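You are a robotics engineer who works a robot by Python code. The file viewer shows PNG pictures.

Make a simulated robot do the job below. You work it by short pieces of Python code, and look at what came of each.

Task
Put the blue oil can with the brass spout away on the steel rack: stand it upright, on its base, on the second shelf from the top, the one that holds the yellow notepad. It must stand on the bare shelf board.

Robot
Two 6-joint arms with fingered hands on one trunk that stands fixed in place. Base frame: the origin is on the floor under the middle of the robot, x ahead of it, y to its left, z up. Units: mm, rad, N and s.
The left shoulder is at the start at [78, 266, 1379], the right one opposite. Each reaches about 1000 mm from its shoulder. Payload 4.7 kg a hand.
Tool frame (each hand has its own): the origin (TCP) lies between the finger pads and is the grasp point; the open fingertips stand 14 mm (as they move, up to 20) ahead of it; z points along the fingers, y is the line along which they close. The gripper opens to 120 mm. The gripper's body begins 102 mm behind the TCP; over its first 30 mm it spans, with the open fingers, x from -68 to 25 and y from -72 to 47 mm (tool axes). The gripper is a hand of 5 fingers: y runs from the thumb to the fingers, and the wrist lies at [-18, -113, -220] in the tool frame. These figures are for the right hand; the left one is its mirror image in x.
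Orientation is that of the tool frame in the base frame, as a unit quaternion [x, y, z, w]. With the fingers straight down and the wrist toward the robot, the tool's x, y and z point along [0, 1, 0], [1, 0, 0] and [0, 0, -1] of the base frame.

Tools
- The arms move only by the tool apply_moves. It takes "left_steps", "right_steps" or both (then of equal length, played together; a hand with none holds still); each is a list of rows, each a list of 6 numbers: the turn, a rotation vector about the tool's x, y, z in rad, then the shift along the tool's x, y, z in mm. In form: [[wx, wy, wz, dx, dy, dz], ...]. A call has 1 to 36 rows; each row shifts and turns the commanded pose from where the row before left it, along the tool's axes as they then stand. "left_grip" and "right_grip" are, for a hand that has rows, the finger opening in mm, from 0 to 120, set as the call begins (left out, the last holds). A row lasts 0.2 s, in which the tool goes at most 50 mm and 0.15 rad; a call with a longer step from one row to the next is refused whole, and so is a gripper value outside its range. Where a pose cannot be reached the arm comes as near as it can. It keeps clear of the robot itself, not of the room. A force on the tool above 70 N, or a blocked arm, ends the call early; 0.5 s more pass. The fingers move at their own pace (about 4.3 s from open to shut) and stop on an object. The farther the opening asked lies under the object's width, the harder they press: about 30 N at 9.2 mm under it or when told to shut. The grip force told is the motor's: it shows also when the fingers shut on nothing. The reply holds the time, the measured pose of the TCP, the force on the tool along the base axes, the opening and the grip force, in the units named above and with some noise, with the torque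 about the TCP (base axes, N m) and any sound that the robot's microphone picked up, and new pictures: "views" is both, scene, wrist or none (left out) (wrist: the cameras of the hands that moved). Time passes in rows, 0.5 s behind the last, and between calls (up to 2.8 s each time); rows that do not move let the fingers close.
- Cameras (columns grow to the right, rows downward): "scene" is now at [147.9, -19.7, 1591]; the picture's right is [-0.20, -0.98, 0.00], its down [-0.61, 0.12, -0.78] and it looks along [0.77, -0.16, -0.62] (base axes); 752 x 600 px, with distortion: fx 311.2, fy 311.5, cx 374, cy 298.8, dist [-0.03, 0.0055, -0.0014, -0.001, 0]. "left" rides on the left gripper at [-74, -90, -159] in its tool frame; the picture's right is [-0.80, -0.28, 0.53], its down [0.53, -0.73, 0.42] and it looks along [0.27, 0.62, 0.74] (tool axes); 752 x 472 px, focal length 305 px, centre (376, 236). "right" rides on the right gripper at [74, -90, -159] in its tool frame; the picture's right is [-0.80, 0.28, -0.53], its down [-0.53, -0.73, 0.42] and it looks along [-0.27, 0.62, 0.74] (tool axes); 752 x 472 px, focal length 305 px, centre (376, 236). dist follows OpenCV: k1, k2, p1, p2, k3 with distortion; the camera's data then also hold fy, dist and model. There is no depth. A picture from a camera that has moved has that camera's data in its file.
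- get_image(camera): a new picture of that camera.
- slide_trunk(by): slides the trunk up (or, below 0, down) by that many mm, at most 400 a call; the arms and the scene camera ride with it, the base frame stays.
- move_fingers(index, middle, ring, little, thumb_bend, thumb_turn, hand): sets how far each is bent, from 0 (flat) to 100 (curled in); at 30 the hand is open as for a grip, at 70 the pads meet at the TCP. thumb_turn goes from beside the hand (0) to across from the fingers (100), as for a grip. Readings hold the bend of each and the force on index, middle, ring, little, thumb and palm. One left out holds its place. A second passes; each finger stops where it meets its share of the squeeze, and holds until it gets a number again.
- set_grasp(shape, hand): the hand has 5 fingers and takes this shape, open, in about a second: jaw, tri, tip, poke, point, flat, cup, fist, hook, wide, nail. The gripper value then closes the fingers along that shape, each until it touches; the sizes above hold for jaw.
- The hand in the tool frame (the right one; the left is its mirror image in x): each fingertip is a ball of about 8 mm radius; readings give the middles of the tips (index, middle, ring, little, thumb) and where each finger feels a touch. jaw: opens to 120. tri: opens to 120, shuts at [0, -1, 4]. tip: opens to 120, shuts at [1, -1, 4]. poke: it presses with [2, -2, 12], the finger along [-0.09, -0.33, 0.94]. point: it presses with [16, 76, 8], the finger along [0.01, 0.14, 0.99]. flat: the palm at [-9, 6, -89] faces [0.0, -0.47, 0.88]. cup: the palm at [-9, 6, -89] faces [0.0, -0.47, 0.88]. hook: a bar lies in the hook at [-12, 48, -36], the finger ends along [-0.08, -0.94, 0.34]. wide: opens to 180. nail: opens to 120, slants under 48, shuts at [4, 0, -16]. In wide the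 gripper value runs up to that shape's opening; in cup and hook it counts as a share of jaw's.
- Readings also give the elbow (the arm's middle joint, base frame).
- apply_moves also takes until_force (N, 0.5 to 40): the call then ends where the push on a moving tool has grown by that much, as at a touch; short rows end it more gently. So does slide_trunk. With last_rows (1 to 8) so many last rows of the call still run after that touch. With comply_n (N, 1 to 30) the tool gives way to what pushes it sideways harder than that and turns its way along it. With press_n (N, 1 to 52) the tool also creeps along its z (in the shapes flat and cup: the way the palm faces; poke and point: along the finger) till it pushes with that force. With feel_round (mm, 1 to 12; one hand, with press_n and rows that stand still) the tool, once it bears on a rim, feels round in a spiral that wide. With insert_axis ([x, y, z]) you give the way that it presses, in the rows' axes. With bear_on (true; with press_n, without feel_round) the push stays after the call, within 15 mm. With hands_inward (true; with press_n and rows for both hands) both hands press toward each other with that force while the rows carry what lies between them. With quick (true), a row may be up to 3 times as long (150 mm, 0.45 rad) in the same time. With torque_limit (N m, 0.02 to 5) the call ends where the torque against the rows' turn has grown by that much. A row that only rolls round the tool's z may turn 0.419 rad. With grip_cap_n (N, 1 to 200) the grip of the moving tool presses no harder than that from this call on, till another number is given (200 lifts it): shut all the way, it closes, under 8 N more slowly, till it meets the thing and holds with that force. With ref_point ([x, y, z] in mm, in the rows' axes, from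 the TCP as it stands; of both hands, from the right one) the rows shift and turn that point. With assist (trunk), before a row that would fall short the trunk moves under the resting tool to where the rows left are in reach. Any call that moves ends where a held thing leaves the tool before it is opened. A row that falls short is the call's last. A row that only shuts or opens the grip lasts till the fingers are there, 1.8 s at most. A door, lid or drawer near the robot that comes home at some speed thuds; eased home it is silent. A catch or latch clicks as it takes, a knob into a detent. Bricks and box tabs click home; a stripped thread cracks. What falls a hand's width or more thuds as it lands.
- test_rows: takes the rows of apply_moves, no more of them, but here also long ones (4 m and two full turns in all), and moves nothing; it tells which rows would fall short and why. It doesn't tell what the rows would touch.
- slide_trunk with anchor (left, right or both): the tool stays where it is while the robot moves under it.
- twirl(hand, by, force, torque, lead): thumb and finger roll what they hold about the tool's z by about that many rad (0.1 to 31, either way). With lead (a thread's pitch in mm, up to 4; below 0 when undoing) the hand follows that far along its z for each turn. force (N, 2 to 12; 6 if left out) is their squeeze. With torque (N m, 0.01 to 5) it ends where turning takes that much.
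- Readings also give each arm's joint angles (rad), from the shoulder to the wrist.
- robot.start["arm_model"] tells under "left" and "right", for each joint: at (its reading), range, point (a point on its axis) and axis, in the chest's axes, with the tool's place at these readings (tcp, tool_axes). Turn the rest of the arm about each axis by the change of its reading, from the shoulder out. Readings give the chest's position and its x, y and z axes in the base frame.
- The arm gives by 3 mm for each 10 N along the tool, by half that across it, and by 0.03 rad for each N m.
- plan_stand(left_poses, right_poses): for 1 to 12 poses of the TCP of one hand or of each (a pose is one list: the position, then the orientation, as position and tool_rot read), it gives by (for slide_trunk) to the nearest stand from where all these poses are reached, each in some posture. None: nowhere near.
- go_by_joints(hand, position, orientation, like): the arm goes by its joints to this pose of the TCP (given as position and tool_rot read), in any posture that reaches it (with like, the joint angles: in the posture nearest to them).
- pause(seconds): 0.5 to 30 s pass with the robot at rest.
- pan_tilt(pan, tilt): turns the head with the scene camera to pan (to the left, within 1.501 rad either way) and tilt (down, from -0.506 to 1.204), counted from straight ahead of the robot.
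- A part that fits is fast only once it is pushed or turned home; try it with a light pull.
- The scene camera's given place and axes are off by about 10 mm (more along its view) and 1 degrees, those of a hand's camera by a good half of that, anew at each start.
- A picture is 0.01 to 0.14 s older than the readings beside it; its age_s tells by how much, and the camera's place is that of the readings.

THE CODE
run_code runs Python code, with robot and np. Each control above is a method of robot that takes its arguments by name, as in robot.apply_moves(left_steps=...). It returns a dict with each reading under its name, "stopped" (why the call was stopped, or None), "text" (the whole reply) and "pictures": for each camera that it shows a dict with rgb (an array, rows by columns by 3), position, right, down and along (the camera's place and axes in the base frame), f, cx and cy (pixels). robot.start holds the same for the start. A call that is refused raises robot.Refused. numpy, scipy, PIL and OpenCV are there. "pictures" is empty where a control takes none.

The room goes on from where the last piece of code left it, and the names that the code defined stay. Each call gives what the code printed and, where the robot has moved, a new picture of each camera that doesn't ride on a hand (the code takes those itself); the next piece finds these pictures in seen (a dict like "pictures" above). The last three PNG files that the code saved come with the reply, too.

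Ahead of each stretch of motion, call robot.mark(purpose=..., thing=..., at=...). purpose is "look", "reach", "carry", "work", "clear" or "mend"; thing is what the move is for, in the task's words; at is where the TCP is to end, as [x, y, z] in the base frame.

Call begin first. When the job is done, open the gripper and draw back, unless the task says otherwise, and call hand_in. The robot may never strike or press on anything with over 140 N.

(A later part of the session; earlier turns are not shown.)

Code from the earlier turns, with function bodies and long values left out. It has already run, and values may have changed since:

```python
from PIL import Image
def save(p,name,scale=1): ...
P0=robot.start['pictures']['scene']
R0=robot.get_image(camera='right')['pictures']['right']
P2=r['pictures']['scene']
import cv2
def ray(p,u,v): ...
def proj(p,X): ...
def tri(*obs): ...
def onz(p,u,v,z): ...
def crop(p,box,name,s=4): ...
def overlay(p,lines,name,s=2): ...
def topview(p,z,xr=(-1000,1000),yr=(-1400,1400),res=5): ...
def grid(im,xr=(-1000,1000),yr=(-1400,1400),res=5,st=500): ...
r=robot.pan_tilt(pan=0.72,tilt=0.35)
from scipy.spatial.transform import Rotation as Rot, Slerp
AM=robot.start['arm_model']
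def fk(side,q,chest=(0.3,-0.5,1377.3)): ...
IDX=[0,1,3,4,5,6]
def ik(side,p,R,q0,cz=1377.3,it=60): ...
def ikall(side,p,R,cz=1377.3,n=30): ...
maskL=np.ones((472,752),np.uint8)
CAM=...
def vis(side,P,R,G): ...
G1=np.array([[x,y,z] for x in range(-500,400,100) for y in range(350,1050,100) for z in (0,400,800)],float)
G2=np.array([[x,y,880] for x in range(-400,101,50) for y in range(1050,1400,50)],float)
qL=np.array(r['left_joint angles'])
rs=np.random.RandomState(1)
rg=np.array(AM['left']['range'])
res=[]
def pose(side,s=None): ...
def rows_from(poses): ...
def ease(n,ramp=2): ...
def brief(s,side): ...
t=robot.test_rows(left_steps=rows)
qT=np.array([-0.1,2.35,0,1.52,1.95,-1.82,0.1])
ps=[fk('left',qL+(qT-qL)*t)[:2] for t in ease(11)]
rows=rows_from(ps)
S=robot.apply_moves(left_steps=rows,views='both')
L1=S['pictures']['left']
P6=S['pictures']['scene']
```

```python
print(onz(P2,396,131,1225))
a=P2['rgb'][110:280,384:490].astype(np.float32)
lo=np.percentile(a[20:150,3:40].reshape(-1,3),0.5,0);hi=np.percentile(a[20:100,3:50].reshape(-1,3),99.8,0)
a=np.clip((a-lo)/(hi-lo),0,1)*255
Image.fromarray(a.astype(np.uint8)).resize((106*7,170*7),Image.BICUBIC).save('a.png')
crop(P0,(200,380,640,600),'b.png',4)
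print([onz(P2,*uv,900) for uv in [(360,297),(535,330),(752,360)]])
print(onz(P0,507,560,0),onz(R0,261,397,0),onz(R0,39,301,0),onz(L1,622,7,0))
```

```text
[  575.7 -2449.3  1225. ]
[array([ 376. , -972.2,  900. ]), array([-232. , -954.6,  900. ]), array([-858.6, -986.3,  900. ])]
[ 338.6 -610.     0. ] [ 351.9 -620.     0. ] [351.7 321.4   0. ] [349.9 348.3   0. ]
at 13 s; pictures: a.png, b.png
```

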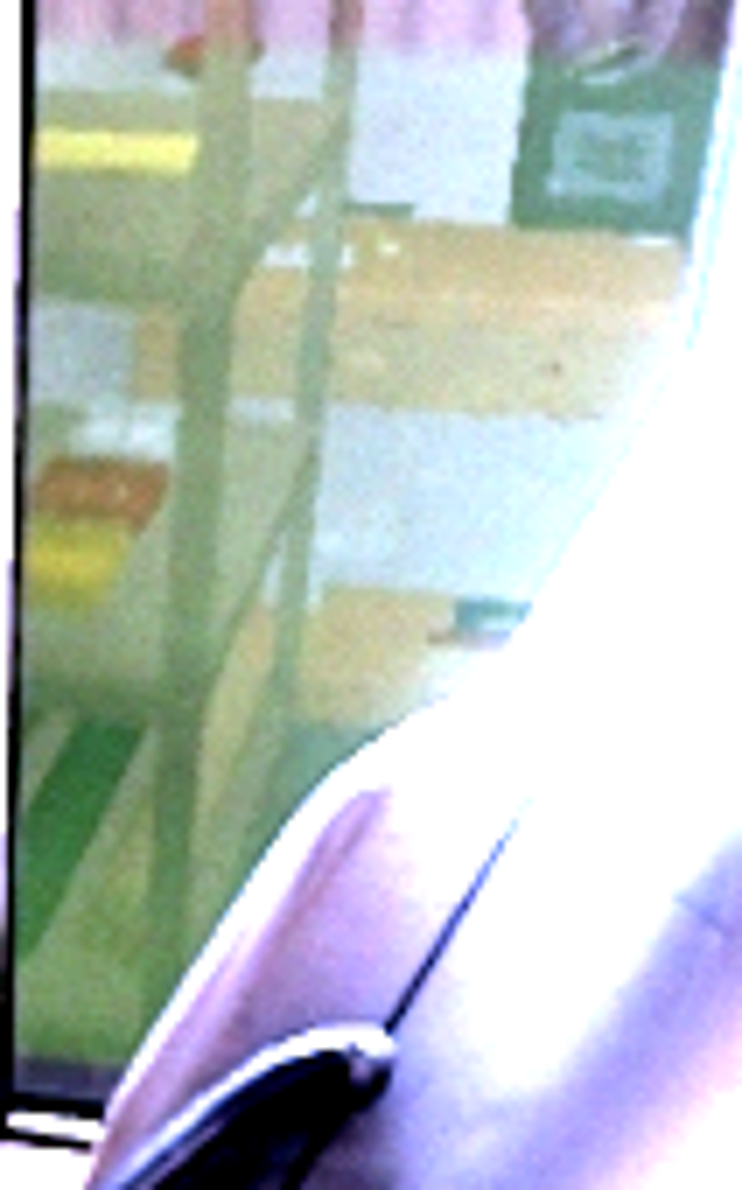

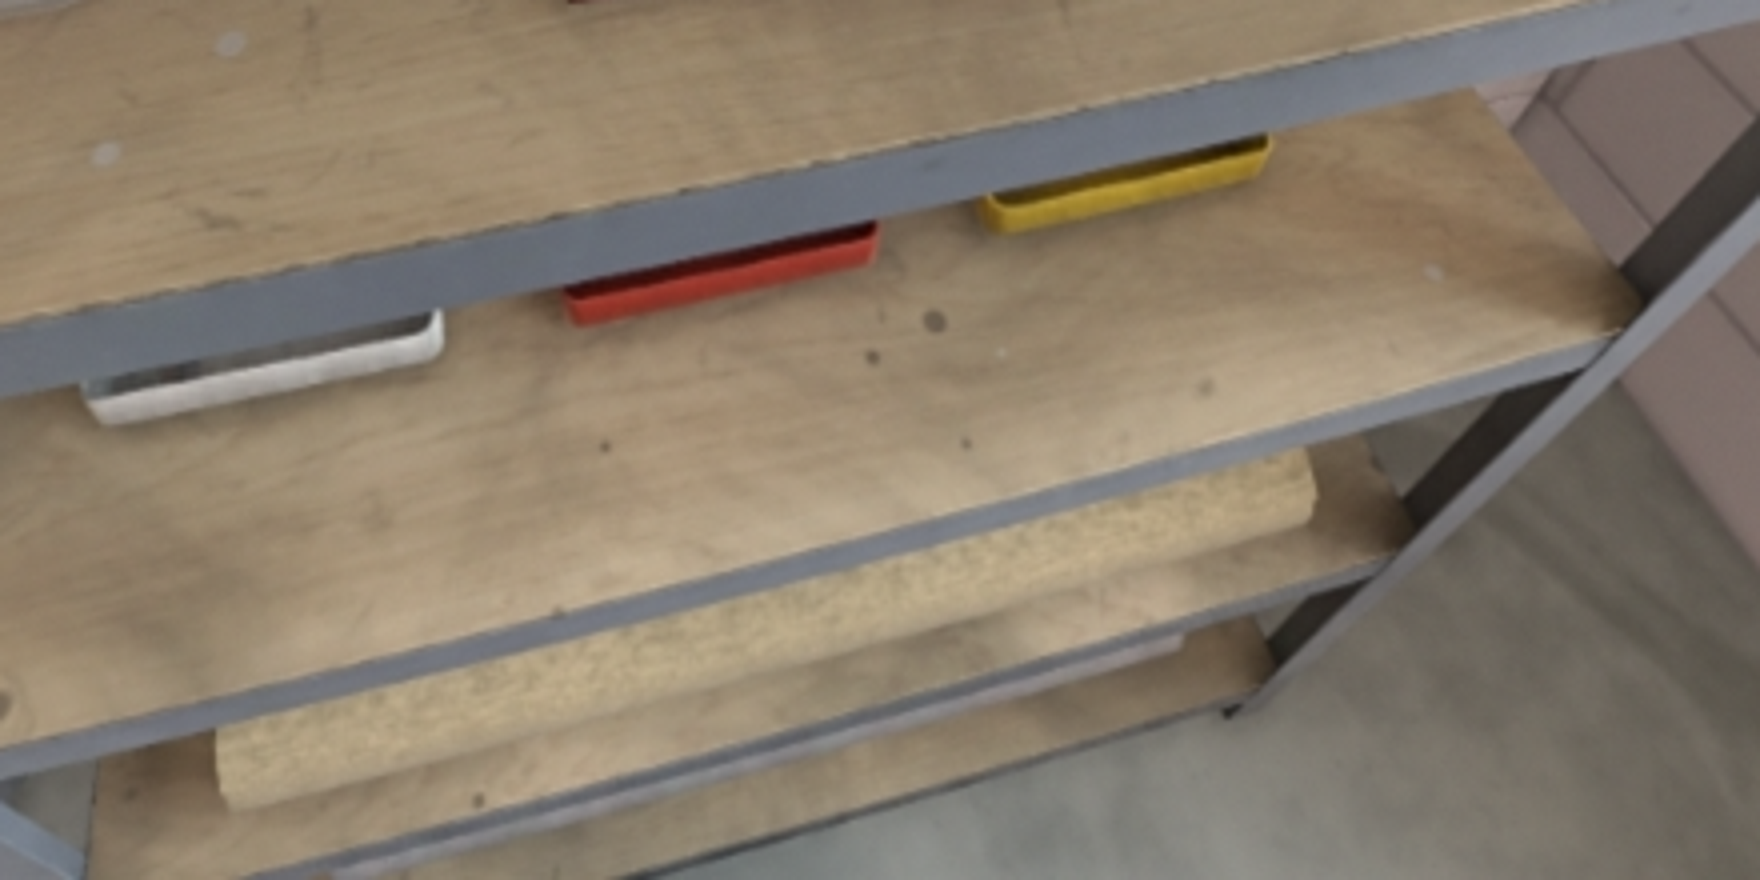

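```python
robot.mark(purpose="look",thing="blue oil can",at=S['right_position'])
S=robot.pan_tilt(pan=-0.72,tilt=0.5)
P7=S['pictures']['scene'];save(P7,'s.png',2)
```

```text
at 15 s; pictures: scene, s.png
```

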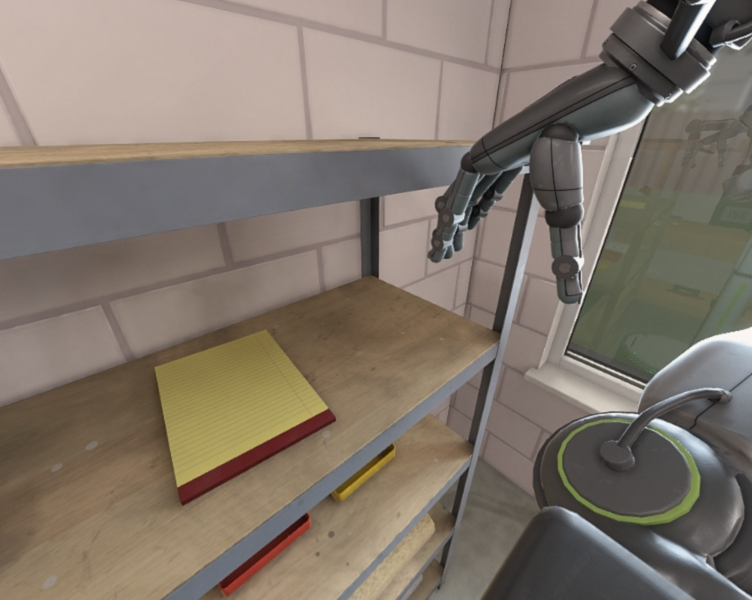

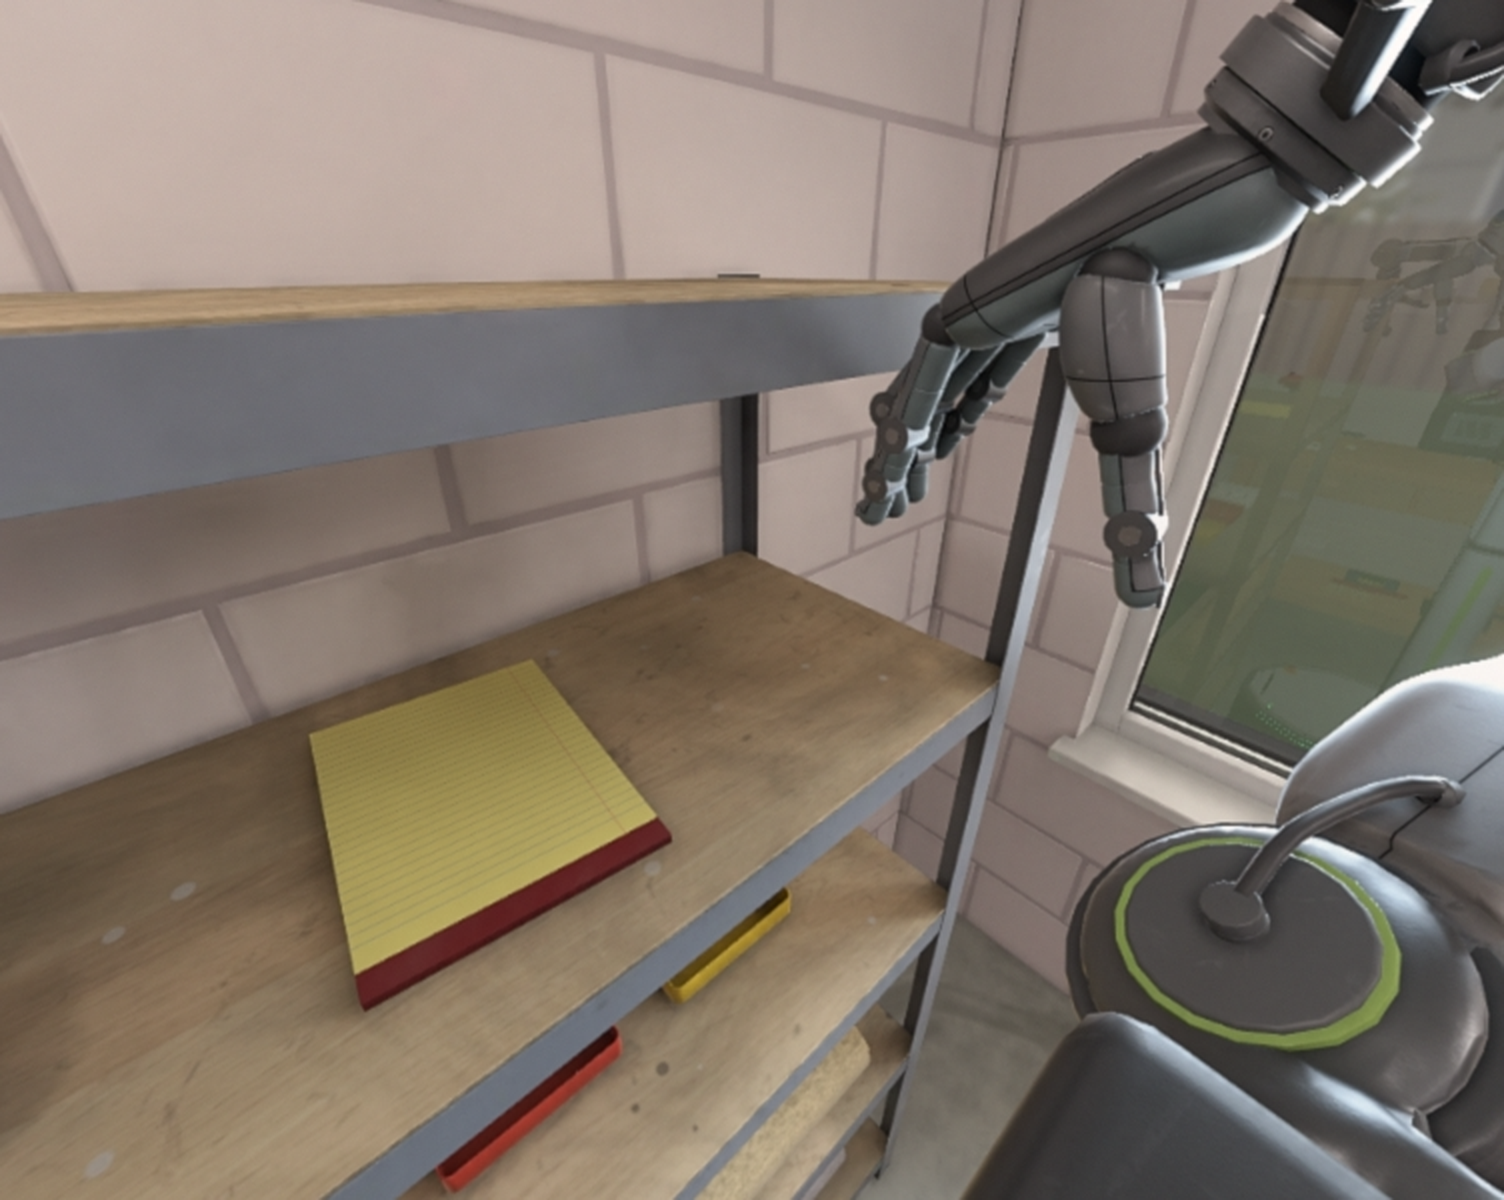

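```python
print('sill',tri((P2,359,298),(P7,524,375),(P0,711,408),(R0,463,424)))
G1=np.array([[x,y,z] for x in range(-700,200,100) for y in range(-1100,-250,100) for z in (0,400,800)],float)
G2=np.array([[x,y,800] for x in range(-400,201,50) for y in (-1150,-1250)],float)
qR=np.array(S['right_joint angles'])
rs=np.random.RandomState(1);rg=np.array(AM['right']['range']);res=[]
for k in range(12000):
    q=np.clip(qR+rs.randn(7)*[.5,.5,0,.5,.6,.6,.8],rg[:,0]+.1*np.sign(rg[:,1]),rg[:,1]-.1*np.sign(rg[:,1]))
    P,R,pts,_=fk('right',q)
    o=P+R@CAM['right'][0]
    if P[1]>-480 or o[1]>-480 or max(P[0],o[0],pts[5][0])>250 or P[2]<1300: continue
    a,b=vis('right',P,R,G1).mean(),vis('right',P,R,G2).mean()
    res.append((a+0.4*b-0.25*np.linalg.norm(q-qR),a,b,q,P,R,pts,o))
res.sort(key=lambda t:-t[0])
print(qR)
for s,a,b,q,P,R,pts,o in res[:8]: print(round(s,2),round(a,2),round(b,2),q,P,'y',R[:,1],'z',R[:,2],'elb',pts[3],'cam',o)
```

```text
sill (array([  437.4, -1135.5,   757.8]), [np.float64(5.2), np.float64(4.1), np.float64(5.8), np.float64(5.8)])
[ 1.1   2.24  0.    2.42 -0.83  1.44 -2.2 ]
0.02 0.28 0.77 [ 1.1   2.3   0.    1.4  -1.86  1.91 -0.53] [ 204.68 -771.4  1837.12] y [-0.37 -0.62 -0.69] z [ 0.89 -0.45 -0.07] elb [ -55.42 -602.21 1608.57] cam [  76.42 -690.25 1962.89]
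0.02 0.15 0.58 [ 0.84  2.47  0.    1.43 -1.37  1.91 -2.9 ] [ 202.7  -640.85 1737.01] y [ 0.83 -0.54  0.13] z [-0.04 -0.29 -0.96] elb [ -72.41 -548.78 1664.18] cam [ 174.63 -487.95 1858.22]
-0.08 0.01 0.58 [ 1.22  2.47  0.    1.4  -1.42  1.91 -2.19] [ 129.38 -632.55 1794.59] y [ 0.38 -0.88  0.29] z [ 0.62  0.01 -0.78] elb [-124.51 -567.63 1603.19] cam [  46.56 -520.08 1933.69]
-0.12 0.07 0.69 [ 1.2   2.39  0.    1.71 -1.62  1.91 -0.75] [ 209.28 -637.44 1817.37] y [-0.27 -0.89 -0.36] z [ 0.96 -0.2  -0.21] elb [ -97.69 -584.56 1603.47] cam [  90.22 -554.92 1951.05]
-0.15 0.07 0.73 [ 1.21  2.36  0.    1.68 -1.87  1.91 -0.68] [ 186.26 -688.5  1851.38] y [-0.38 -0.84 -0.4 ] z [ 0.92 -0.39 -0.05] elb [ -87.08 -593.34 1599.07] cam [  65.97 -579.16 1962.88]
-0.18 0.1 0.0 [ 1.16  2.37  0.    1.43 -0.9   1.91 -1.99] [ 190.16 -516.03 1759.12] y [ 0.76 -0.65 -0.04] z [ 0.4   0.51 -0.76] elb [ -84.87 -589.66 1606.45] cam [  96.64 -496.07 1931.49]
-0.18 0.0 0.46 [ 0.89  2.47  0.    1.54 -1.86  1.91 -2.25] [ 186.87 -697.9  1789.89] y [ 0.15 -0.86  0.49] z [ 0.21 -0.45 -0.87] elb [ -79.83 -550.7  1657.96] cam [ 211.83 -531.25 1892.19]
-0.2 0.06 0.54 [ 1.59  2.47  0.    1.88 -1.33  1.91 -0.61] [ 109.02 -542.14 1796.99] y [ 0.06 -0.9  -0.42] z [1.   0.05 0.03] elb [-149.   -589.97 1530.97] cam [ -55.54 -499.63 1896.84]
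at 15 s; pictures: none, as the robot has not moved
```

```python
def Rside(side,yaw,pitch=0):
    z=np.array([np.cos(yaw),np.sin(yaw),0]);x=np.array([0,0,1. if side=='right' else -1.]);y=np.cross(z,x)
    R=np.array([x,y,z]).T
    return Rot.from_rotvec(np.cross([0,0,1.],z)*pitch).as_matrix()@R
for cz in (1460,1377,1100):
  for yaw in (0.3,0.7,1.1):
    for q in ikall('right',[470,-440,1290],Rside('right',yaw),cz,n=14):
        P,R,pts,_=fk('right',q,(0,0,cz));print(cz,yaw,q,'elb',pts[3].round(),'wr',pts[5].round())
res=[]
for k in range(30000):
    q=rs.uniform(rg[:,0],rg[:,1])
    if np.linalg.norm(q-qR)>3.5: continue
    P,R,pts,_=fk('right',q)
    o=P+R@CAM['right'][0]
    if P[1]>-480 or o[1]>-450 or max(P[0],o[0],pts[5][0],pts[3][0])>270 or P[2]<1150 or P[1]<-950: continue
    a,b=vis('right',P,R,G1).mean(),vis('right',P,R,G2).mean()
    res.append((a+0.4*b-0.2*np.linalg.norm(q-qR),a,b,q,P,R,pts,o))
res.sort(key=lambda t:-t[0])
print(qR)
for s,a,b,q,P,R,pts,o in res[:10]: print(round(s,2),round(a,2),round(b,2),q,P.round(),'y',R[:,1],'z',R[:,2],'elb',pts[3].round(),'cam',o.round())
```

```text
1460 0.7 [-0.54  1.2   0.    2.41  2.37  0.57  0.22] elb [ -50. -658. 1329.] wr [ 228. -495. 1272.]
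1460 0.7 [-0.54  1.2   0.    2.41 -0.77 -0.57 -2.92] elb [ -50. -658. 1329.] wr [ 228. -495. 1272.]
1460 1.1 [-0.54  1.39  0.    2.14  1.11  0.36  1.63] elb [ -17. -683. 1400.] wr [ 269. -584. 1272.]
1460 1.1 [-0.54  1.4   0.    2.14 -2.03 -0.36 -1.51] elb [ -17. -683. 1400.] wr [ 269. -584. 1272.]
[ 1.1   2.24  0.    2.42 -0.83  1.44 -2.2 ]
0.77 0.98 0.77 [ 2.77  1.24  0.    1.47  0.56  1.81 -2.14] [-190. -541. 1673.] y [-0.48  0.75 -0.45] z [ 0.13 -0.45 -0.88] elb [ 137. -512. 1756.] cam [-231. -572. 1864.]
0.62 0.86 1.0 [ 2.56  1.27  0.    0.76  1.11  1.99 -2.8 ] [   1. -727. 1800.] y [-0.96 -0.29 -0.  ] z [ 0.03 -0.08 -1.  ] elb [ 187. -525. 1732.] cam [ 104. -758. 1964.]
0.56 0.84 0.85 [ 2.73  2.07  0.    1.39  1.51  1.86 -2.8 ] [-276. -754. 1366.] y [-0.83  0.22 -0.5 ] z [ 0.48 -0.17 -0.86] elb [  15. -673. 1482.] cam [-297. -818. 1551.]
0.52 0.74 1.0 [ 0.36  2.33  0.    0.28 -1.81  1.99 -0.37] [  57. -944. 1696.] y [-0.37  0.41 -0.83] z [ 0.31 -0.79 -0.53] elb [  41. -578. 1671.] cam [ -23. -889. 1867.]
0.46 0.87 0.65 [ 2.66  1.16  0.    1.15  1.1   1.95 -0.81] [-127. -666. 1827.] y [ 0.05  0.41 -0.91] z [-0.42 -0.82 -0.4 ] elb [ 178. -488. 1763.] cam [-132. -544. 1982.]
0.36 0.63 0.77 [ 2.62  1.85  0.    2.18  1.42  1.7  -2.95] [-257. -565. 1436.] y [-0.71  0.46 -0.54] z [ 0.13 -0.66 -0.74] elb [  56. -656. 1566.] cam [-265. -545. 1632.]
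0.28 0.51 1.0 [ 2.9   1.24  0.    0.97  0.96  1.83 -2.09] [-170. -721. 1767.] y [-0.83  0.32 -0.45] z [ 0.21 -0.57 -0.79] elb [ 103. -509. 1763.] cam [-165. -714. 1964.]
0.25 0.46 1.0 [ 2.95  1.12  0.    1.84  1.02  2.   -1.5 ] [-166. -583. 1627.] y [ 0.42  0.36 -0.83] z [ 0.13 -0.93 -0.33] elb [  97. -465. 1792.] cam [-291. -464. 1722.]
0.2 0.58 0.42 [ 2.63  1.63  0.    2.08  1.27  1.42 -2.71] [-285. -550. 1513.] y [-0.69  0.58 -0.43] z [-0.08 -0.65 -0.75] elb [ 102. -619. 1641.] cam [-263. -534. 1708.]
0.17 0.47 0.92 [ 2.86  1.24  0.    0.57  1.    1.83 -1.88] [ -92. -787. 1835.] y [-0.94  0.26 -0.21] z [ 0.02 -0.59 -0.81] elb [ 113. -510. 1761.] cam [ -36. -774. 2024.]
at 15 s; pictures: none, as the robot has not moved
```

```python
G1=np.array([[x,y,z] for x in range(-700,800,100) for y in range(-1100,-250,100) for z in (0,400,750) if x<200 or (y<-650 and x>450)],float)
def boxdist(X,lo,hi):
    X=np.atleast_2d(X);d=np.maximum(np.maximum(np.array(lo)-X,X-np.array(hi)),0);return np.linalg.norm(d,axis=1)
HP=np.array([[7,68,4,10],[-33,69,0,10],[-51,67,-22,10],[0,-69,2,12],[7,74,-30,12],[-45,72,-45,12],[10,55,-75,15],[-50,50,-85,15],[0,-50,-60,20],[5,0,-110,25],[-45,0,-115,25],[-18,-45,-140,40],[-18,-80,-176,42],[74,-95,-165,28],[-18,-113,-220,48]],float)
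def spheres(side,q,cz=1377.3):
    P,R,pts,_=fk(side,q,(0.3,-0.5,cz));H=HP.copy()
    if side=='left':H[:,0]*=-1
    C=[np.c_[P+H[:,:3]@R.T,H[:,3]]]
    for t in np.linspace(0,1,6): C.append(np.r_[pts[3]*(1-t)+pts[5]*t,60-12*t][None])
    for t in np.linspace(0.2,1,5): C.append(np.r_[pts[1]*(1-t)+pts[3]*t,65][None])
    return np.vstack(C)
def clear_solid(side,q,cz=1377.3):
    C=spheres(side,q,cz)
    return min((boxdist(C[:,:3],(352,-628,0),(790,350,1603))-C[:,3]).min(),(C[:,1]+1180-C[:,3]).min())
def score(q):
    P,R,pts,_=fk('right',q);o=P+R@CAM['right'][0]
    if o[1]>-600 or P[2]<1150: return -9,0,0
    a,b=vis('right',P,R,G1).mean(),vis('right',P,R,G2).mean()
    return a+0.3*b-0.12*np.linalg.norm(q-qR),a,b
def pathok(q):
    return all(clear_solid('right',qR+(q-qR)*t)>min(60,5+t*200) for t in np.linspace(0.05,1,14))
print(clear_solid('right',qR))
out=[]
for q0 in ([0.36,2.33,0,0.5,-1.81,1.9,-0.37],[0.4,2.3,0,1.2,-1.9,1.9,-0.3],[2.7,1.3,0,1.4,.6,1.8,-2.1],[0.3,1.6,0,1.2,-1.3,1.8,-0.8],[0.0,1.4,0,1.4,-1.3,1.8,-1.5]):
    q=np.array(q0);b=score(q)[0]-(0 if pathok(q) else 1)
    for k in range(1500):
        qq=np.clip(q+rs.randn(7)*0.12,rg[:,0]+.1*np.sign(rg[:,1]),rg[:,1]-.1*np.sign(rg[:,1]));s=score(qq)[0]
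        if s>b and pathok(qq): q,b=qq,s
    P,R,pts,_=fk('right',q);out.append(q)
    print(np.array(score(q)),pathok(q),q,P.round(),'y',R[:,1],'z',R[:,2],'elb',pts[3].round(),'cam',(P+R@CAM['right'][0]).round())
```

```text
8.305713880621852
[0.53 0.6  0.92] False [ 0.36  2.33  0.    0.5  -1.81  1.9  -0.37] [ 123. -950. 1730.] y [-0.52  0.21 -0.83] z [ 0.38 -0.81 -0.44] elb [  40. -577. 1672.] cam [  53. -880. 1900.]
[0.33 0.53 0.38] False [ 0.4  2.3  0.   1.2 -1.9  1.9 -0.3] [ 295. -870. 1727.] y [-0.81 -0.24 -0.54] z [ 0.5  -0.76 -0.41] elb [  38. -586. 1662.] cam [ 266. -772. 1895.]
[0.97 0.99 1.  ] True [ 2.75  1.45  0.    1.7   0.8   1.91 -2.69] [-157. -575. 1572.] y [-0.6   0.49 -0.64] z [ 0.51 -0.38 -0.77] elb [ 114. -575. 1700.] cam [-229. -616. 1751.]
[0.37 0.64 0.  ] False [ 0.3  1.6  0.   1.2 -1.3  1.8 -0.8] [ 507. -732. 1272.] y [-0.57 -0.23 -0.79] z [ 0.59  0.55 -0.59] elb [ 140. -689. 1405.] cam [ 506. -857. 1423.]
[-9  0  0] False [ 0.   1.4  0.   1.4 -1.3  1.8 -1.5] [ 400. -629. 1090.] y [-0.29 -0.43 -0.85] z [-0.    0.89 -0.45] elb [ 101. -688. 1305.] cam [ 498. -742. 1219.]
at 15 s; pictures: none, as the robot has not moved
```

```python
qN=np.array([-0.54,1.4,0,1.8,-1.5,0.3,-1.8])
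def score(q):
    P,R,pts,_=fk('right',q);o=P+R@CAM['right'][0]
    if o[1]>-600 or P[2]<1050 or clear_solid('right',q)<90: return -9,0,0
    a,b=vis('right',P,R,G1).mean(),vis('right',P,R,G2).mean()
    return a+0.2*b-0.1*np.linalg.norm(q-qR)-0.1*np.linalg.norm(q-qN),a,b
out=[]
for q0 in ([-0.5,1.8,0,1.0,-1.5,1.9,-0.5],[-0.9,1.6,0,0.5,-1.0,1.9,-1.5],[0.9,1.6,0,0.8,-2.2,1.9,-1.5],[0.3,1.6,0,0.5,-1.8,1.9,-2.5],[-1,1.9,0,1.0,-0.5,1.3,-2.5]):
    q=np.array(q0);b=score(q)[0]
    for k in range(1500):
        qq=np.clip(q+rs.randn(7)*0.15,rg[:,0]+.1*np.sign(rg[:,1]),rg[:,1]-.1*np.sign(rg[:,1]));s=score(qq)[0]
        if s>b: q,b=qq,s
    P,R,pts,_=fk('right',q);out.append(q)
    print(np.array(score(q)),pathok(q),q,P.round(),'y',R[:,1],'z',R[:,2],'elb',pts[3].round(),'cam',(P+R@CAM['right'][0]).round())
```

```text
[0.57 0.91 0.96] False [-0.57  2.12  0.    0.8  -0.95  1.91 -0.51] [ 296. -882. 1345.] y [-0.92  0.31 -0.25] z [ 0.24 -0.05 -0.97] elb [ 141. -640. 1573.] cam [ 317. -972. 1519.]
[0.63 0.83 0.96] False [-0.37  2.    0.    1.25 -1.53  1.91 -2.09] [ 250. -824. 1290.] y [-0.27 -0.91 -0.32] z [-0.58  0.42 -0.7 ] elb [ 110. -660. 1541.] cam [ 424. -810. 1382.]
[0.58 0.91 0.92] False [-0.44  2.11  0.    1.02 -1.03  1.91 -0.48] [ 320. -837. 1329.] y [-0.97  0.16 -0.19] z [ 0.2   0.03 -0.98] elb [ 132. -639. 1577.] cam [ 364. -929. 1498.]
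[0.68 0.95 1.  ] False [-0.28  2.41  0.    0.84 -1.28  1.91 -2.84] [ 310. -788. 1568.] y [ 0.22 -0.89 -0.4 ] z [-0.59  0.2  -0.78] elb [ 154. -558. 1679.] cam [ 441. -710. 1693.]
[0.59 0.83 0.92] False [-0.72  2.05  0.    1.03 -1.25  1.73 -2.25] [ 210. -855. 1257.] y [-0.37 -0.83 -0.42] z [-0.51  0.55 -0.66] elb [ 129. -656. 1543.] cam [ 382. -871. 1353.]
at 15 s; pictures: none, as the robot has not moved
```

```python
qT=np.array([-0.5,2.1,0,1.0,-1.35,1.85,-2.45]);print(score(qT),fk('right',qT)[0],clear_solid('right',qT))
def bez(Q,t):
    Q=[np.array(a,float) for a in Q]
    while len(Q)>1: Q=[a*(1-t)+b*t for a,b in zip(Q[:-1],Q[1:])]
    return Q[0]
ts=np.linspace(0,1,21)
def cost(c):
    qs=[bez([qR,c,qT],t) for t in ts]
    cl=np.array([clear_solid('right',q) for q in qs]);P=np.array([fk('right',q)[0] for q in qs])
    return np.maximum(np.minimum(80,8+ts*400)-cl,0).sum()*5+np.linalg.norm(np.diff(P,axis=0),axis=1).sum()+150*np.linalg.norm(np.diff(qs,axis=0),axis=1).sum()
c=(qR+qT)/2;b=cost(c)
for k in range(500):
    cc=np.clip(c+rs.randn(7)*0.15,rg[:,0],rg[:,1]);s=cost(cc)
    if s<b:c,b=cc,s
print(c,b)
def resample(fn,dmax=42,amax=0.125,N=300):
    T=np.linspace(0,1,N);ps=[fn(t) for t in T]
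    L=np.r_[0,np.cumsum([max(np.linalg.norm(b[0]-a[0])/dmax,Rot.from_matrix(a[1].T@b[1]).magnitude()/amax,1e-9) for a,b in zip(ps[:-1],ps[1:])])]
    n=int(np.ceil(L[-1]))+2
    tt=np.interp(ease(n)*L[-1],L,T);return [fn(t) for t in tt],tt
ps,tt=resample(lambda t:fk('right',bez([qR,c,qT],t))[:2])
for (P,R),t in zip(ps,tt): q=bez([qR,c,qT],t);print(P.round(),q,round(clear_solid('right',q)))
rows=rows_from(ps);print(robot.test_rows(right_steps=rows)['text'])
```

```text
(np.float64(0.5876403885231555), np.float64(0.84375), np.float64(0.8461538461538461)) [ 244.86 -847.05 1341.63] 101.71690373529908
[ 1.35  2.07  0.    0.03 -1.79  2.01 -2.94] 1653.1871338963867
[ 258. -346. 1490.] [ 1.1   2.24  0.    2.42 -0.83  1.44 -2.2 ] 8
[ 263. -349. 1503.] [ 1.11  2.24  0.    2.38 -0.85  1.45 -2.21] 4
[ 273. -357. 1527.] [ 1.11  2.24  0.    2.32 -0.87  1.46 -2.23] -5
[ 285. -372. 1563.] [ 1.12  2.23  0.    2.22 -0.91  1.49 -2.26] -12
[ 295. -391. 1598.] [ 1.13  2.22  0.    2.12 -0.95  1.51 -2.29] -5
[ 303. -414. 1632.] [ 1.13  2.21  0.    2.02 -0.99  1.53 -2.32] 31
[ 309. -440. 1662.] [ 1.13  2.21  0.    1.92 -1.03  1.56 -2.35] 63
[ 313. -471. 1690.] [ 1.13  2.2   0.    1.81 -1.07  1.58 -2.38] 91
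[ 315. -505. 1713.] [ 1.13  2.19  0.    1.71 -1.12  1.61 -2.41] 114
[ 316. -541. 1731.] [ 1.12  2.18  0.    1.6  -1.16  1.64 -2.44] 129
[ 315. -581. 1743.] [ 1.1   2.17  0.    1.48 -1.21  1.67 -2.48] 138
[ 314. -621. 1749.] [ 1.08  2.17  0.    1.37 -1.25  1.69 -2.51] 143
[ 312. -662. 1747.] [ 1.05  2.16  0.    1.26 -1.29  1.72 -2.54] 143
[ 310. -702. 1737.] [ 1.01  2.15  0.    1.14 -1.34  1.75 -2.57] 142
[ 307. -740. 1720.] [ 0.96  2.14  0.    1.04 -1.38  1.78 -2.59] 143
[ 304. -773. 1697.] [ 0.89  2.13  0.    0.94 -1.42  1.81 -2.62] 147
[ 300. -801. 1669.] [ 0.81  2.12  0.    0.86 -1.45  1.83 -2.63] 152
[ 297. -822. 1641.] [ 0.71  2.11  0.    0.79 -1.47  1.85 -2.64] 158
[ 295. -837. 1613.] [ 0.61  2.11  0.    0.75 -1.48  1.86 -2.64] 164
[ 292. -849. 1585.] [ 0.5   2.1   0.    0.73 -1.49  1.87 -2.64] 169
[ 291. -856. 1558.] [ 0.38  2.1   0.    0.72 -1.49  1.88 -2.63] 174
[ 289. -862. 1531.] [ 0.25  2.1   0.    0.73 -1.48  1.88 -2.61] 176
[ 288. -864. 1502.] [ 0.13  2.1   0.    0.75 -1.47  1.88 -2.59] 160
[ 285. -865. 1473.] [ 0.    2.1   0.    0.79 -1.45  1.88 -2.57] 143
[ 280. -864. 1442.] [-0.12  2.1   0.    0.83 -1.43  1.88 -2.54] 128
[ 272. -861. 1409.] [-0.25  2.1   0.    0.88 -1.41  1.87 -2.51] 116
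[ 261. -855. 1375.] [-0.38  2.1   0.    0.94 -1.38  1.86 -2.48] 108
[ 251. -850. 1353.] [-0.46  2.1   0.    0.98 -1.36  1.85 -2.46] 103
[ 245. -847. 1342.] [-0.5   2.1   0.    1.   -1.35  1.85 -2.45] 102
every row is in reach
right fingertips at the last pose, as now bent (base frame): [[238.0, -902.0, 1301.0], [221.0, -905.0, 1313.0], [208.0, -911.0, 1327.0], [207.0, -923.0, 1353.0], [258.0, -785.0, 1371.0]]
at 15 s; pictures: scene
```

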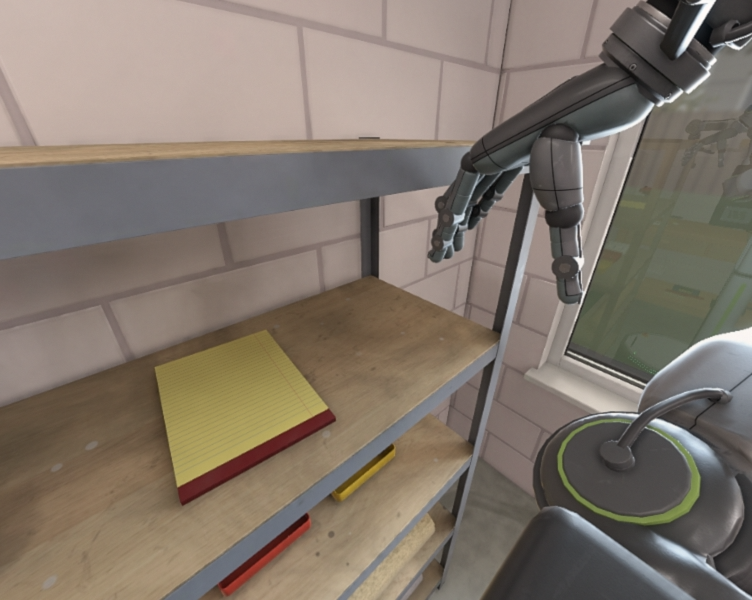

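```python
pA,RA=fk('right',qR)[:2];pB,RB=fk('right',qT)[:2]
def rint(Ra,Rb,t): return Ra@Rot.from_rotvec(Rot.from_matrix(Ra.T@Rb).as_rotvec()*t).as_matrix()
def follow(side,ps,q,cz=1377.3):
    out=[];es=[]
    for P,R in ps:
        q,e=ik(side,P,R,q,cz,it=25);out.append(q);es.append(e)
    return np.array(out),np.array(es)
def mk(v):
    Rm=rint(RA,RB,0.5)@Rot.from_rotvec(v[3:6]/300).as_matrix()
    return lambda t:(bez([pA,v[:3],pB],t),rint(rint(RA,Rm,t),rint(Rm,RB,t),t))
def cost(v):
    ps=[mk(v)(t) for t in ts];qs,es=follow('right',ps,qR)
    cl=np.array([clear_solid('right',q) for q in qs]);P=np.array([p for p,_ in ps])
    lim=np.maximum(0.08-np.minimum(qs-rg[:,0],rg[:,1]-qs)[:,IDX],0).sum()
    return es.clip(1).sum()*10+lim*2000+np.maximum(np.minimum(70,8+ts*250)-cl,0).sum()*10+np.linalg.norm(np.diff(P,axis=0),axis=1).sum()+150*np.linalg.norm(np.diff(qs,axis=0),axis=1).sum()
v=np.array([150,-650,1480,0,0,0.]);b=cost(v)
for k in range(300):
    vv=v+rs.randn(6)*25;s=cost(vv)
    if s<b:v,b=vv,s
print(v,b)
ps,tt=resample(mk(v));qs,es=follow('right',ps,qR)
for (P,R),q,e in zip(ps,qs,es): print(P.round(),q,round(clear_solid('right',q)),round(e,1))
rows=rows_from(ps);print(robot.test_rows(right_steps=rows)['text'])
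```

```text
[  206.89 -1023.05  2064.77  -175.1   -117.06   355.25] 1975.531476316964
[ 258. -346. 1490.] [ 1.1   2.24  0.    2.42 -0.83  1.44 -2.2 ] 8 0.0
[ 257. -356. 1499.] [ 1.11  2.24  0.    2.39 -0.84  1.49 -2.2 ] 9 0.0
[ 255. -377. 1517.] [ 1.12  2.25  0.    2.33 -0.87  1.57 -2.22] 10 0.0
[ 253. -409. 1543.] [ 1.1   2.27  0.    2.24 -0.91  1.67 -2.27] 13 0.1
[ 251. -441. 1568.] [ 1.07  2.3   0.    2.15 -0.97  1.75 -2.32] 15 0.0
[ 248. -474. 1593.] [ 1.03  2.34  0.    2.06 -1.04  1.81 -2.39] 25 0.0
[ 246. -507. 1618.] [ 0.99  2.37  0.    1.97 -1.12  1.86 -2.45] 33 0.0
[ 244. -541. 1641.] [ 0.93  2.39  0.    1.87 -1.2   1.89 -2.51] 48 0.0
[ 241. -575. 1664.] [ 0.87  2.42  0.    1.77 -1.29  1.92 -2.58] 68 0.0
[ 239. -610. 1685.] [ 0.8   2.44  0.    1.67 -1.39  1.93 -2.64] 91 0.0
[ 237. -646. 1704.] [ 0.72  2.45  0.    1.56 -1.48  1.93 -2.7 ] 125 0.0
[ 235. -683. 1722.] [ 0.63  2.46  0.    1.45 -1.58  1.92 -2.75] 164 0.0
[ 233. -722. 1736.] [ 0.53  2.47  0.    1.31 -1.66  1.9  -2.8 ] 191 0.0
[ 231. -761. 1744.] [ 0.4   2.47  0.    1.17 -1.73  1.87 -2.83] 202 0.1
[ 229. -798. 1743.] [ 0.26  2.47  0.    1.02 -1.78  1.84 -2.86] 211 0.1
[ 229. -831. 1731.] [ 0.11  2.46  0.    0.86 -1.78  1.81 -2.88] 204 0.0
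[ 229. -858. 1704.] [-0.05  2.44  0.    0.73 -1.76  1.8  -2.88] 182 0.0
[ 230. -874. 1666.] [-0.17  2.4   0.    0.66 -1.72  1.81 -2.85] 151 0.2
[ 231. -881. 1626.] [-0.24  2.36  0.    0.67 -1.69  1.84 -2.81] 128 0.1
[ 233. -883. 1585.] [-0.27  2.32  0.    0.71 -1.67  1.87 -2.75] 113 0.1
[ 235. -882. 1544.] [-0.28  2.27  0.    0.76 -1.65  1.9  -2.69] 103 0.1
[ 237. -878. 1503.] [-0.29  2.22  0.    0.82 -1.62  1.92 -2.63] 97 0.1
[ 239. -872. 1462.] [-0.3   2.17  0.    0.88 -1.59  1.94 -2.57] 97 0.1
[ 241. -865. 1422.] [-0.33  2.13  0.    0.93 -1.54  1.94 -2.52] 99 0.1
[ 243. -856. 1382.] [-0.39  2.1   0.    0.97 -1.46  1.91 -2.48] 103 0.2
[ 244. -850. 1355.] [-0.46  2.1   0.    0.99 -1.39  1.88 -2.46] 103 0.1
[ 245. -847. 1342.] [-0.5   2.1   0.    1.   -1.35  1.85 -2.45] 102 0.0
every row is in reach
right fingertips at the last pose, as now bent (base frame): [[238.0, -902.0, 1302.0], [221.0, -905.0, 1313.0], [208.0, -911.0, 1328.0], [207.0, -923.0, 1354.0], [257.0, -786.0, 1371.0]]
at 15 s; pictures: scene
```

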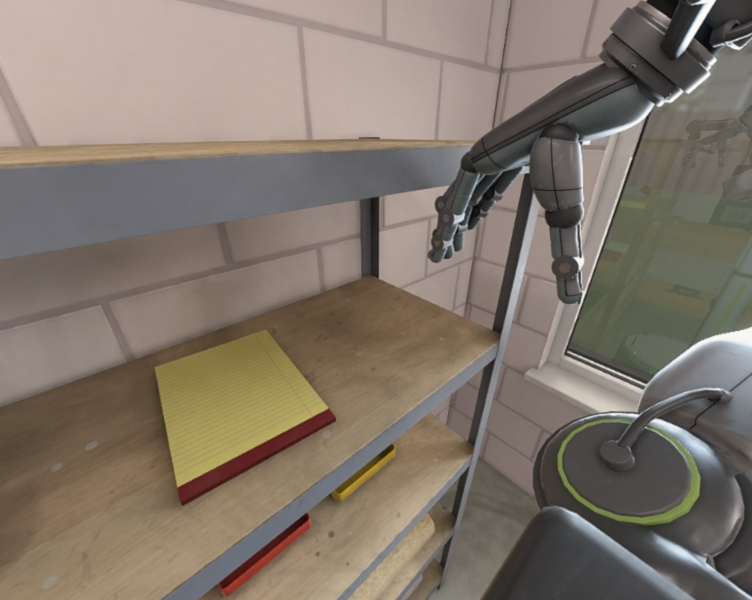

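```python
def unpack(v):
    return [qR]+[np.clip(v[7*i:7*i+7],rg[:,0]+.08*np.sign(rg[:,1]),rg[:,1]-.08*np.sign(rg[:,1])) for i in range(3)]
def cost(v,pr=False):
    Q=unpack(v);qs=np.array([bez(Q,t) for t in ts])
    cl=np.array([clear_solid('right',q) for q in qs]);P=np.array([fk('right',q)[0] for q in qs])
    L=np.r_[0,np.cumsum(np.linalg.norm(np.diff(P,axis=0),axis=1))]
    Pe,Re=fk('right',qs[-1])[:2];a,b=vis('right',Pe,Re,G1).mean(),vis('right',Pe,Re,G2).mean()
    if pr:print(a,b,L[-1],Pe+Re@CAM['right'][0])
    return np.maximum(np.minimum(70,8+L*0.3)-cl,0).sum()*15+L[-1]+150*np.linalg.norm(np.diff(qs,axis=0),axis=1).sum()-2000*a-400*b+5*max(0,(Pe+Re@CAM['right'][0])[1]+690)
v=np.r_[[1.3,2.3,0,2.1,-1,1.9,-2.3],[0.6,2.45,0,1.3,-1.6,1.9,-2.7],[-0.25,2.42,0,0.8,-1.35,1.91,-2.84]];b=cost(v)
for k in range(900):
    vv=v+rs.randn(21)*0.08*(rs.rand(21)<0.4);s=cost(vv)
    if s<b:v,b=vv,s
cost(v,True);Q=unpack(v)
ps,tt=resample(lambda t:fk('right',bez(Q,t))[:2])
for (P,R),t in zip(ps,tt): q=bez(Q,t);print(P.round(),q,round(clear_solid('right',q)))
rows=rows_from(ps);print(robot.test_rows(right_steps=rows)['text'])
```

```text
0.9618055555555556 1.0 575.7843654951573 [ 418.75 -693.89 1697.11]
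[ 258. -346. 1490.] [ 1.1   2.24  0.    2.42 -0.83  1.44 -2.2 ] 8
[ 252. -353. 1500.] [ 1.13  2.26  0.    2.4  -0.83  1.47 -2.21] 15
[ 241. -367. 1520.] [ 1.18  2.29  0.    2.36 -0.84  1.53 -2.25] 26
[ 228. -391. 1549.] [ 1.22  2.33  0.    2.29 -0.87  1.62 -2.31] 41
[ 219. -416. 1578.] [ 1.23  2.37  0.    2.21 -0.91  1.69 -2.37] 52
[ 214. -444. 1606.] [ 1.2   2.39  0.    2.12 -0.97  1.75 -2.44] 60
[ 214. -474. 1632.] [ 1.14  2.41  0.    2.02 -1.03  1.8  -2.51] 68
[ 219. -507. 1654.] [ 1.06  2.43  0.    1.91 -1.1   1.83 -2.57] 76
[ 228. -542. 1671.] [ 0.96  2.44  0.    1.79 -1.17  1.86 -2.64] 81
[ 240. -578. 1681.] [ 0.84  2.44  0.    1.67 -1.23  1.89 -2.7 ] 79
[ 255. -614. 1683.] [ 0.7   2.44  0.    1.55 -1.29  1.9  -2.75] 73
[ 269. -648. 1677.] [ 0.56  2.43  0.    1.44 -1.33  1.91 -2.8 ] 78
[ 281. -679. 1664.] [ 0.43  2.42  0.    1.33 -1.35  1.92 -2.83] 94
[ 291. -708. 1645.] [ 0.29  2.41  0.    1.23 -1.36  1.92 -2.86] 112
[ 298. -734. 1621.] [ 0.15  2.39  0.    1.13 -1.36  1.93 -2.88] 101
[ 302. -756. 1592.] [ 0.01  2.37  0.    1.03 -1.33  1.93 -2.88] 98
[ 303. -770. 1571.] [-0.09  2.36  0.    0.97 -1.31  1.93 -2.88] 95
[ 303. -776. 1560.] [-0.13  2.35  0.    0.94 -1.29  1.93 -2.88] 91
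every row is in reach
right fingertips at the last pose, as now bent (base frame): [[332.0, -826.0, 1521.0], [316.0, -837.0, 1529.0], [305.0, -850.0, 1540.0], [304.0, -862.0, 1566.0], [279.0, -719.0, 1589.0]]
at 15 s; pictures: scene
```

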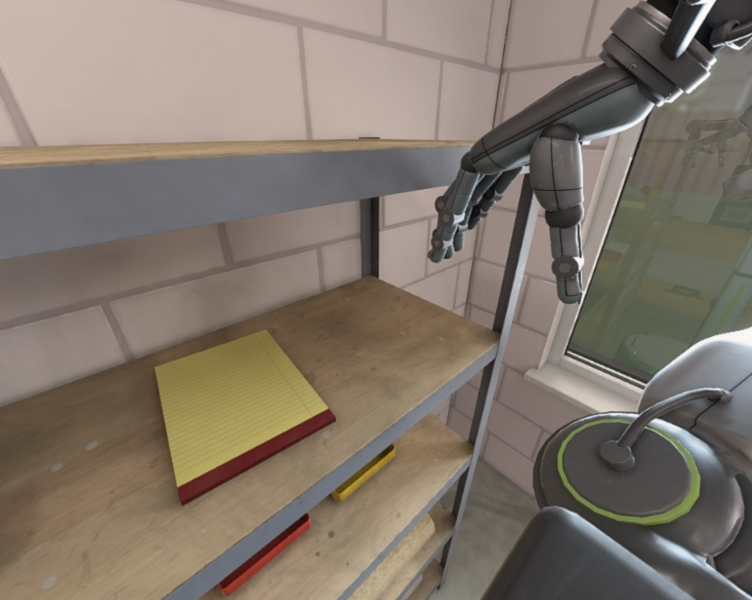

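```python
robot.mark(purpose="look",thing="blue oil can",at=ps[-1][0].round().tolist())
S=robot.apply_moves(right_steps=rows,views='both');brief(S,'right')
R1=S['pictures']['right'];P8=S['pictures']['scene'];save(R1,'r.png',2)
```

```text
stopped: None t 19.2 chest [4.0, -0.6, 1377.7]
  position [306.2, -775.6, 1560.9]
  tool_rot [0.912, 0.246, -0.273, -0.184]
  force [0.5, -0.5, -0.3]
  torque [0.03, 0.02, -0.03]
  grip_width 119.5
  grasp_force 0.0
  finger forces [0.0, 0.0, 0.0, 0.0, 0.1, 0.0]
  joint angles [-0.131, 2.349, 0.0, 0.941, -1.29, 1.93, -2.885]
  elbow [126.5, -572.1, 1672.1]
 * right joints allow a turn about the tool's z of [0.524, 0.0]
at 19 s; pictures: scene, r.png
```

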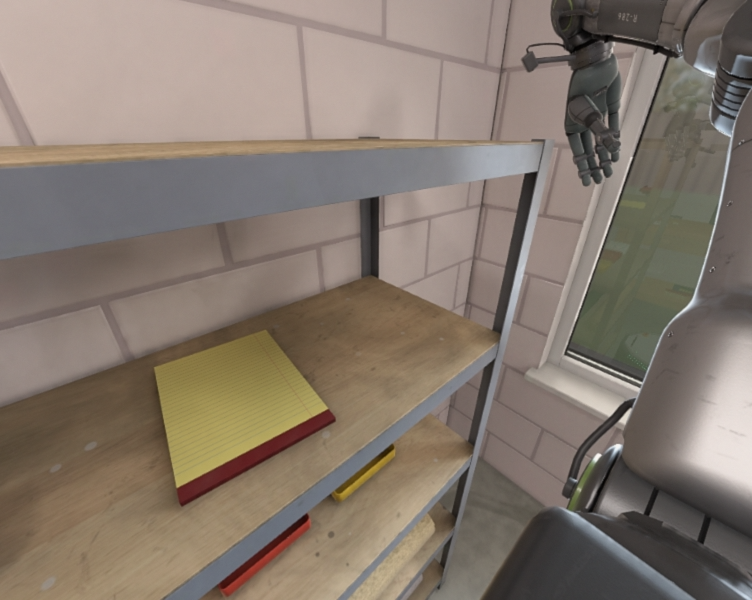

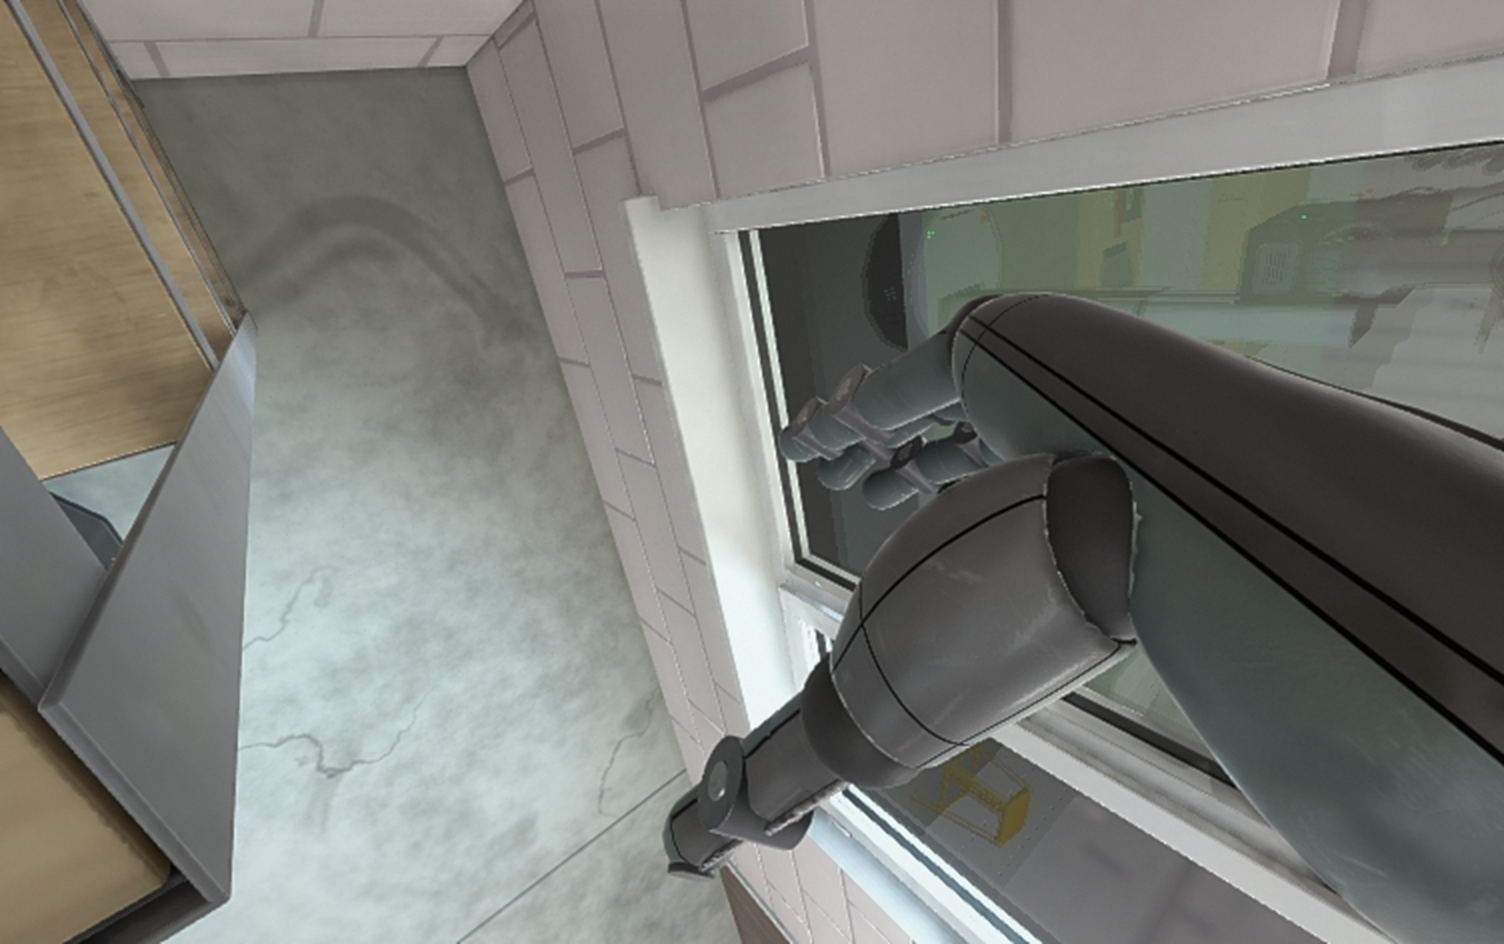

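```python
t=[grid(topview(p,z,xr=(-1500,1000)),xr=(-1500,1000)) for z in (0,800) for p in (L1,R1)]
Image.fromarray(np.vstack([np.hstack(t[:2]),np.hstack(t[2:])])).save('a.png')
a=Image.fromarray(L1['rgb']).crop((370,130,490,290)).resize((720,960),Image.BICUBIC)
b=Image.fromarray(P6['rgb']).crop((90,440,210,600)).resize((720,960),Image.BICUBIC)
Image.fromarray(np.hstack([a,b])).save('b.png')
crop(L1,(410,370,680,472),'c.png',6)
qR=np.array(S['right_joint angles']);qL=np.array(S['left_joint angles'])
for cz in (1377,1277,1177,977): print(cz,clear_solid('right',qR,cz),clear_solid('left',qL,cz))
```

```text
1377 91.94781433827352 169.3086109321124
1277 35.60075544506811 169.3086109321124
1177 30.632766450468104 169.3086109321124
977 30.632766450468104 169.3086109321124
at 19 s; pictures: a.png, b.png, c.png
```

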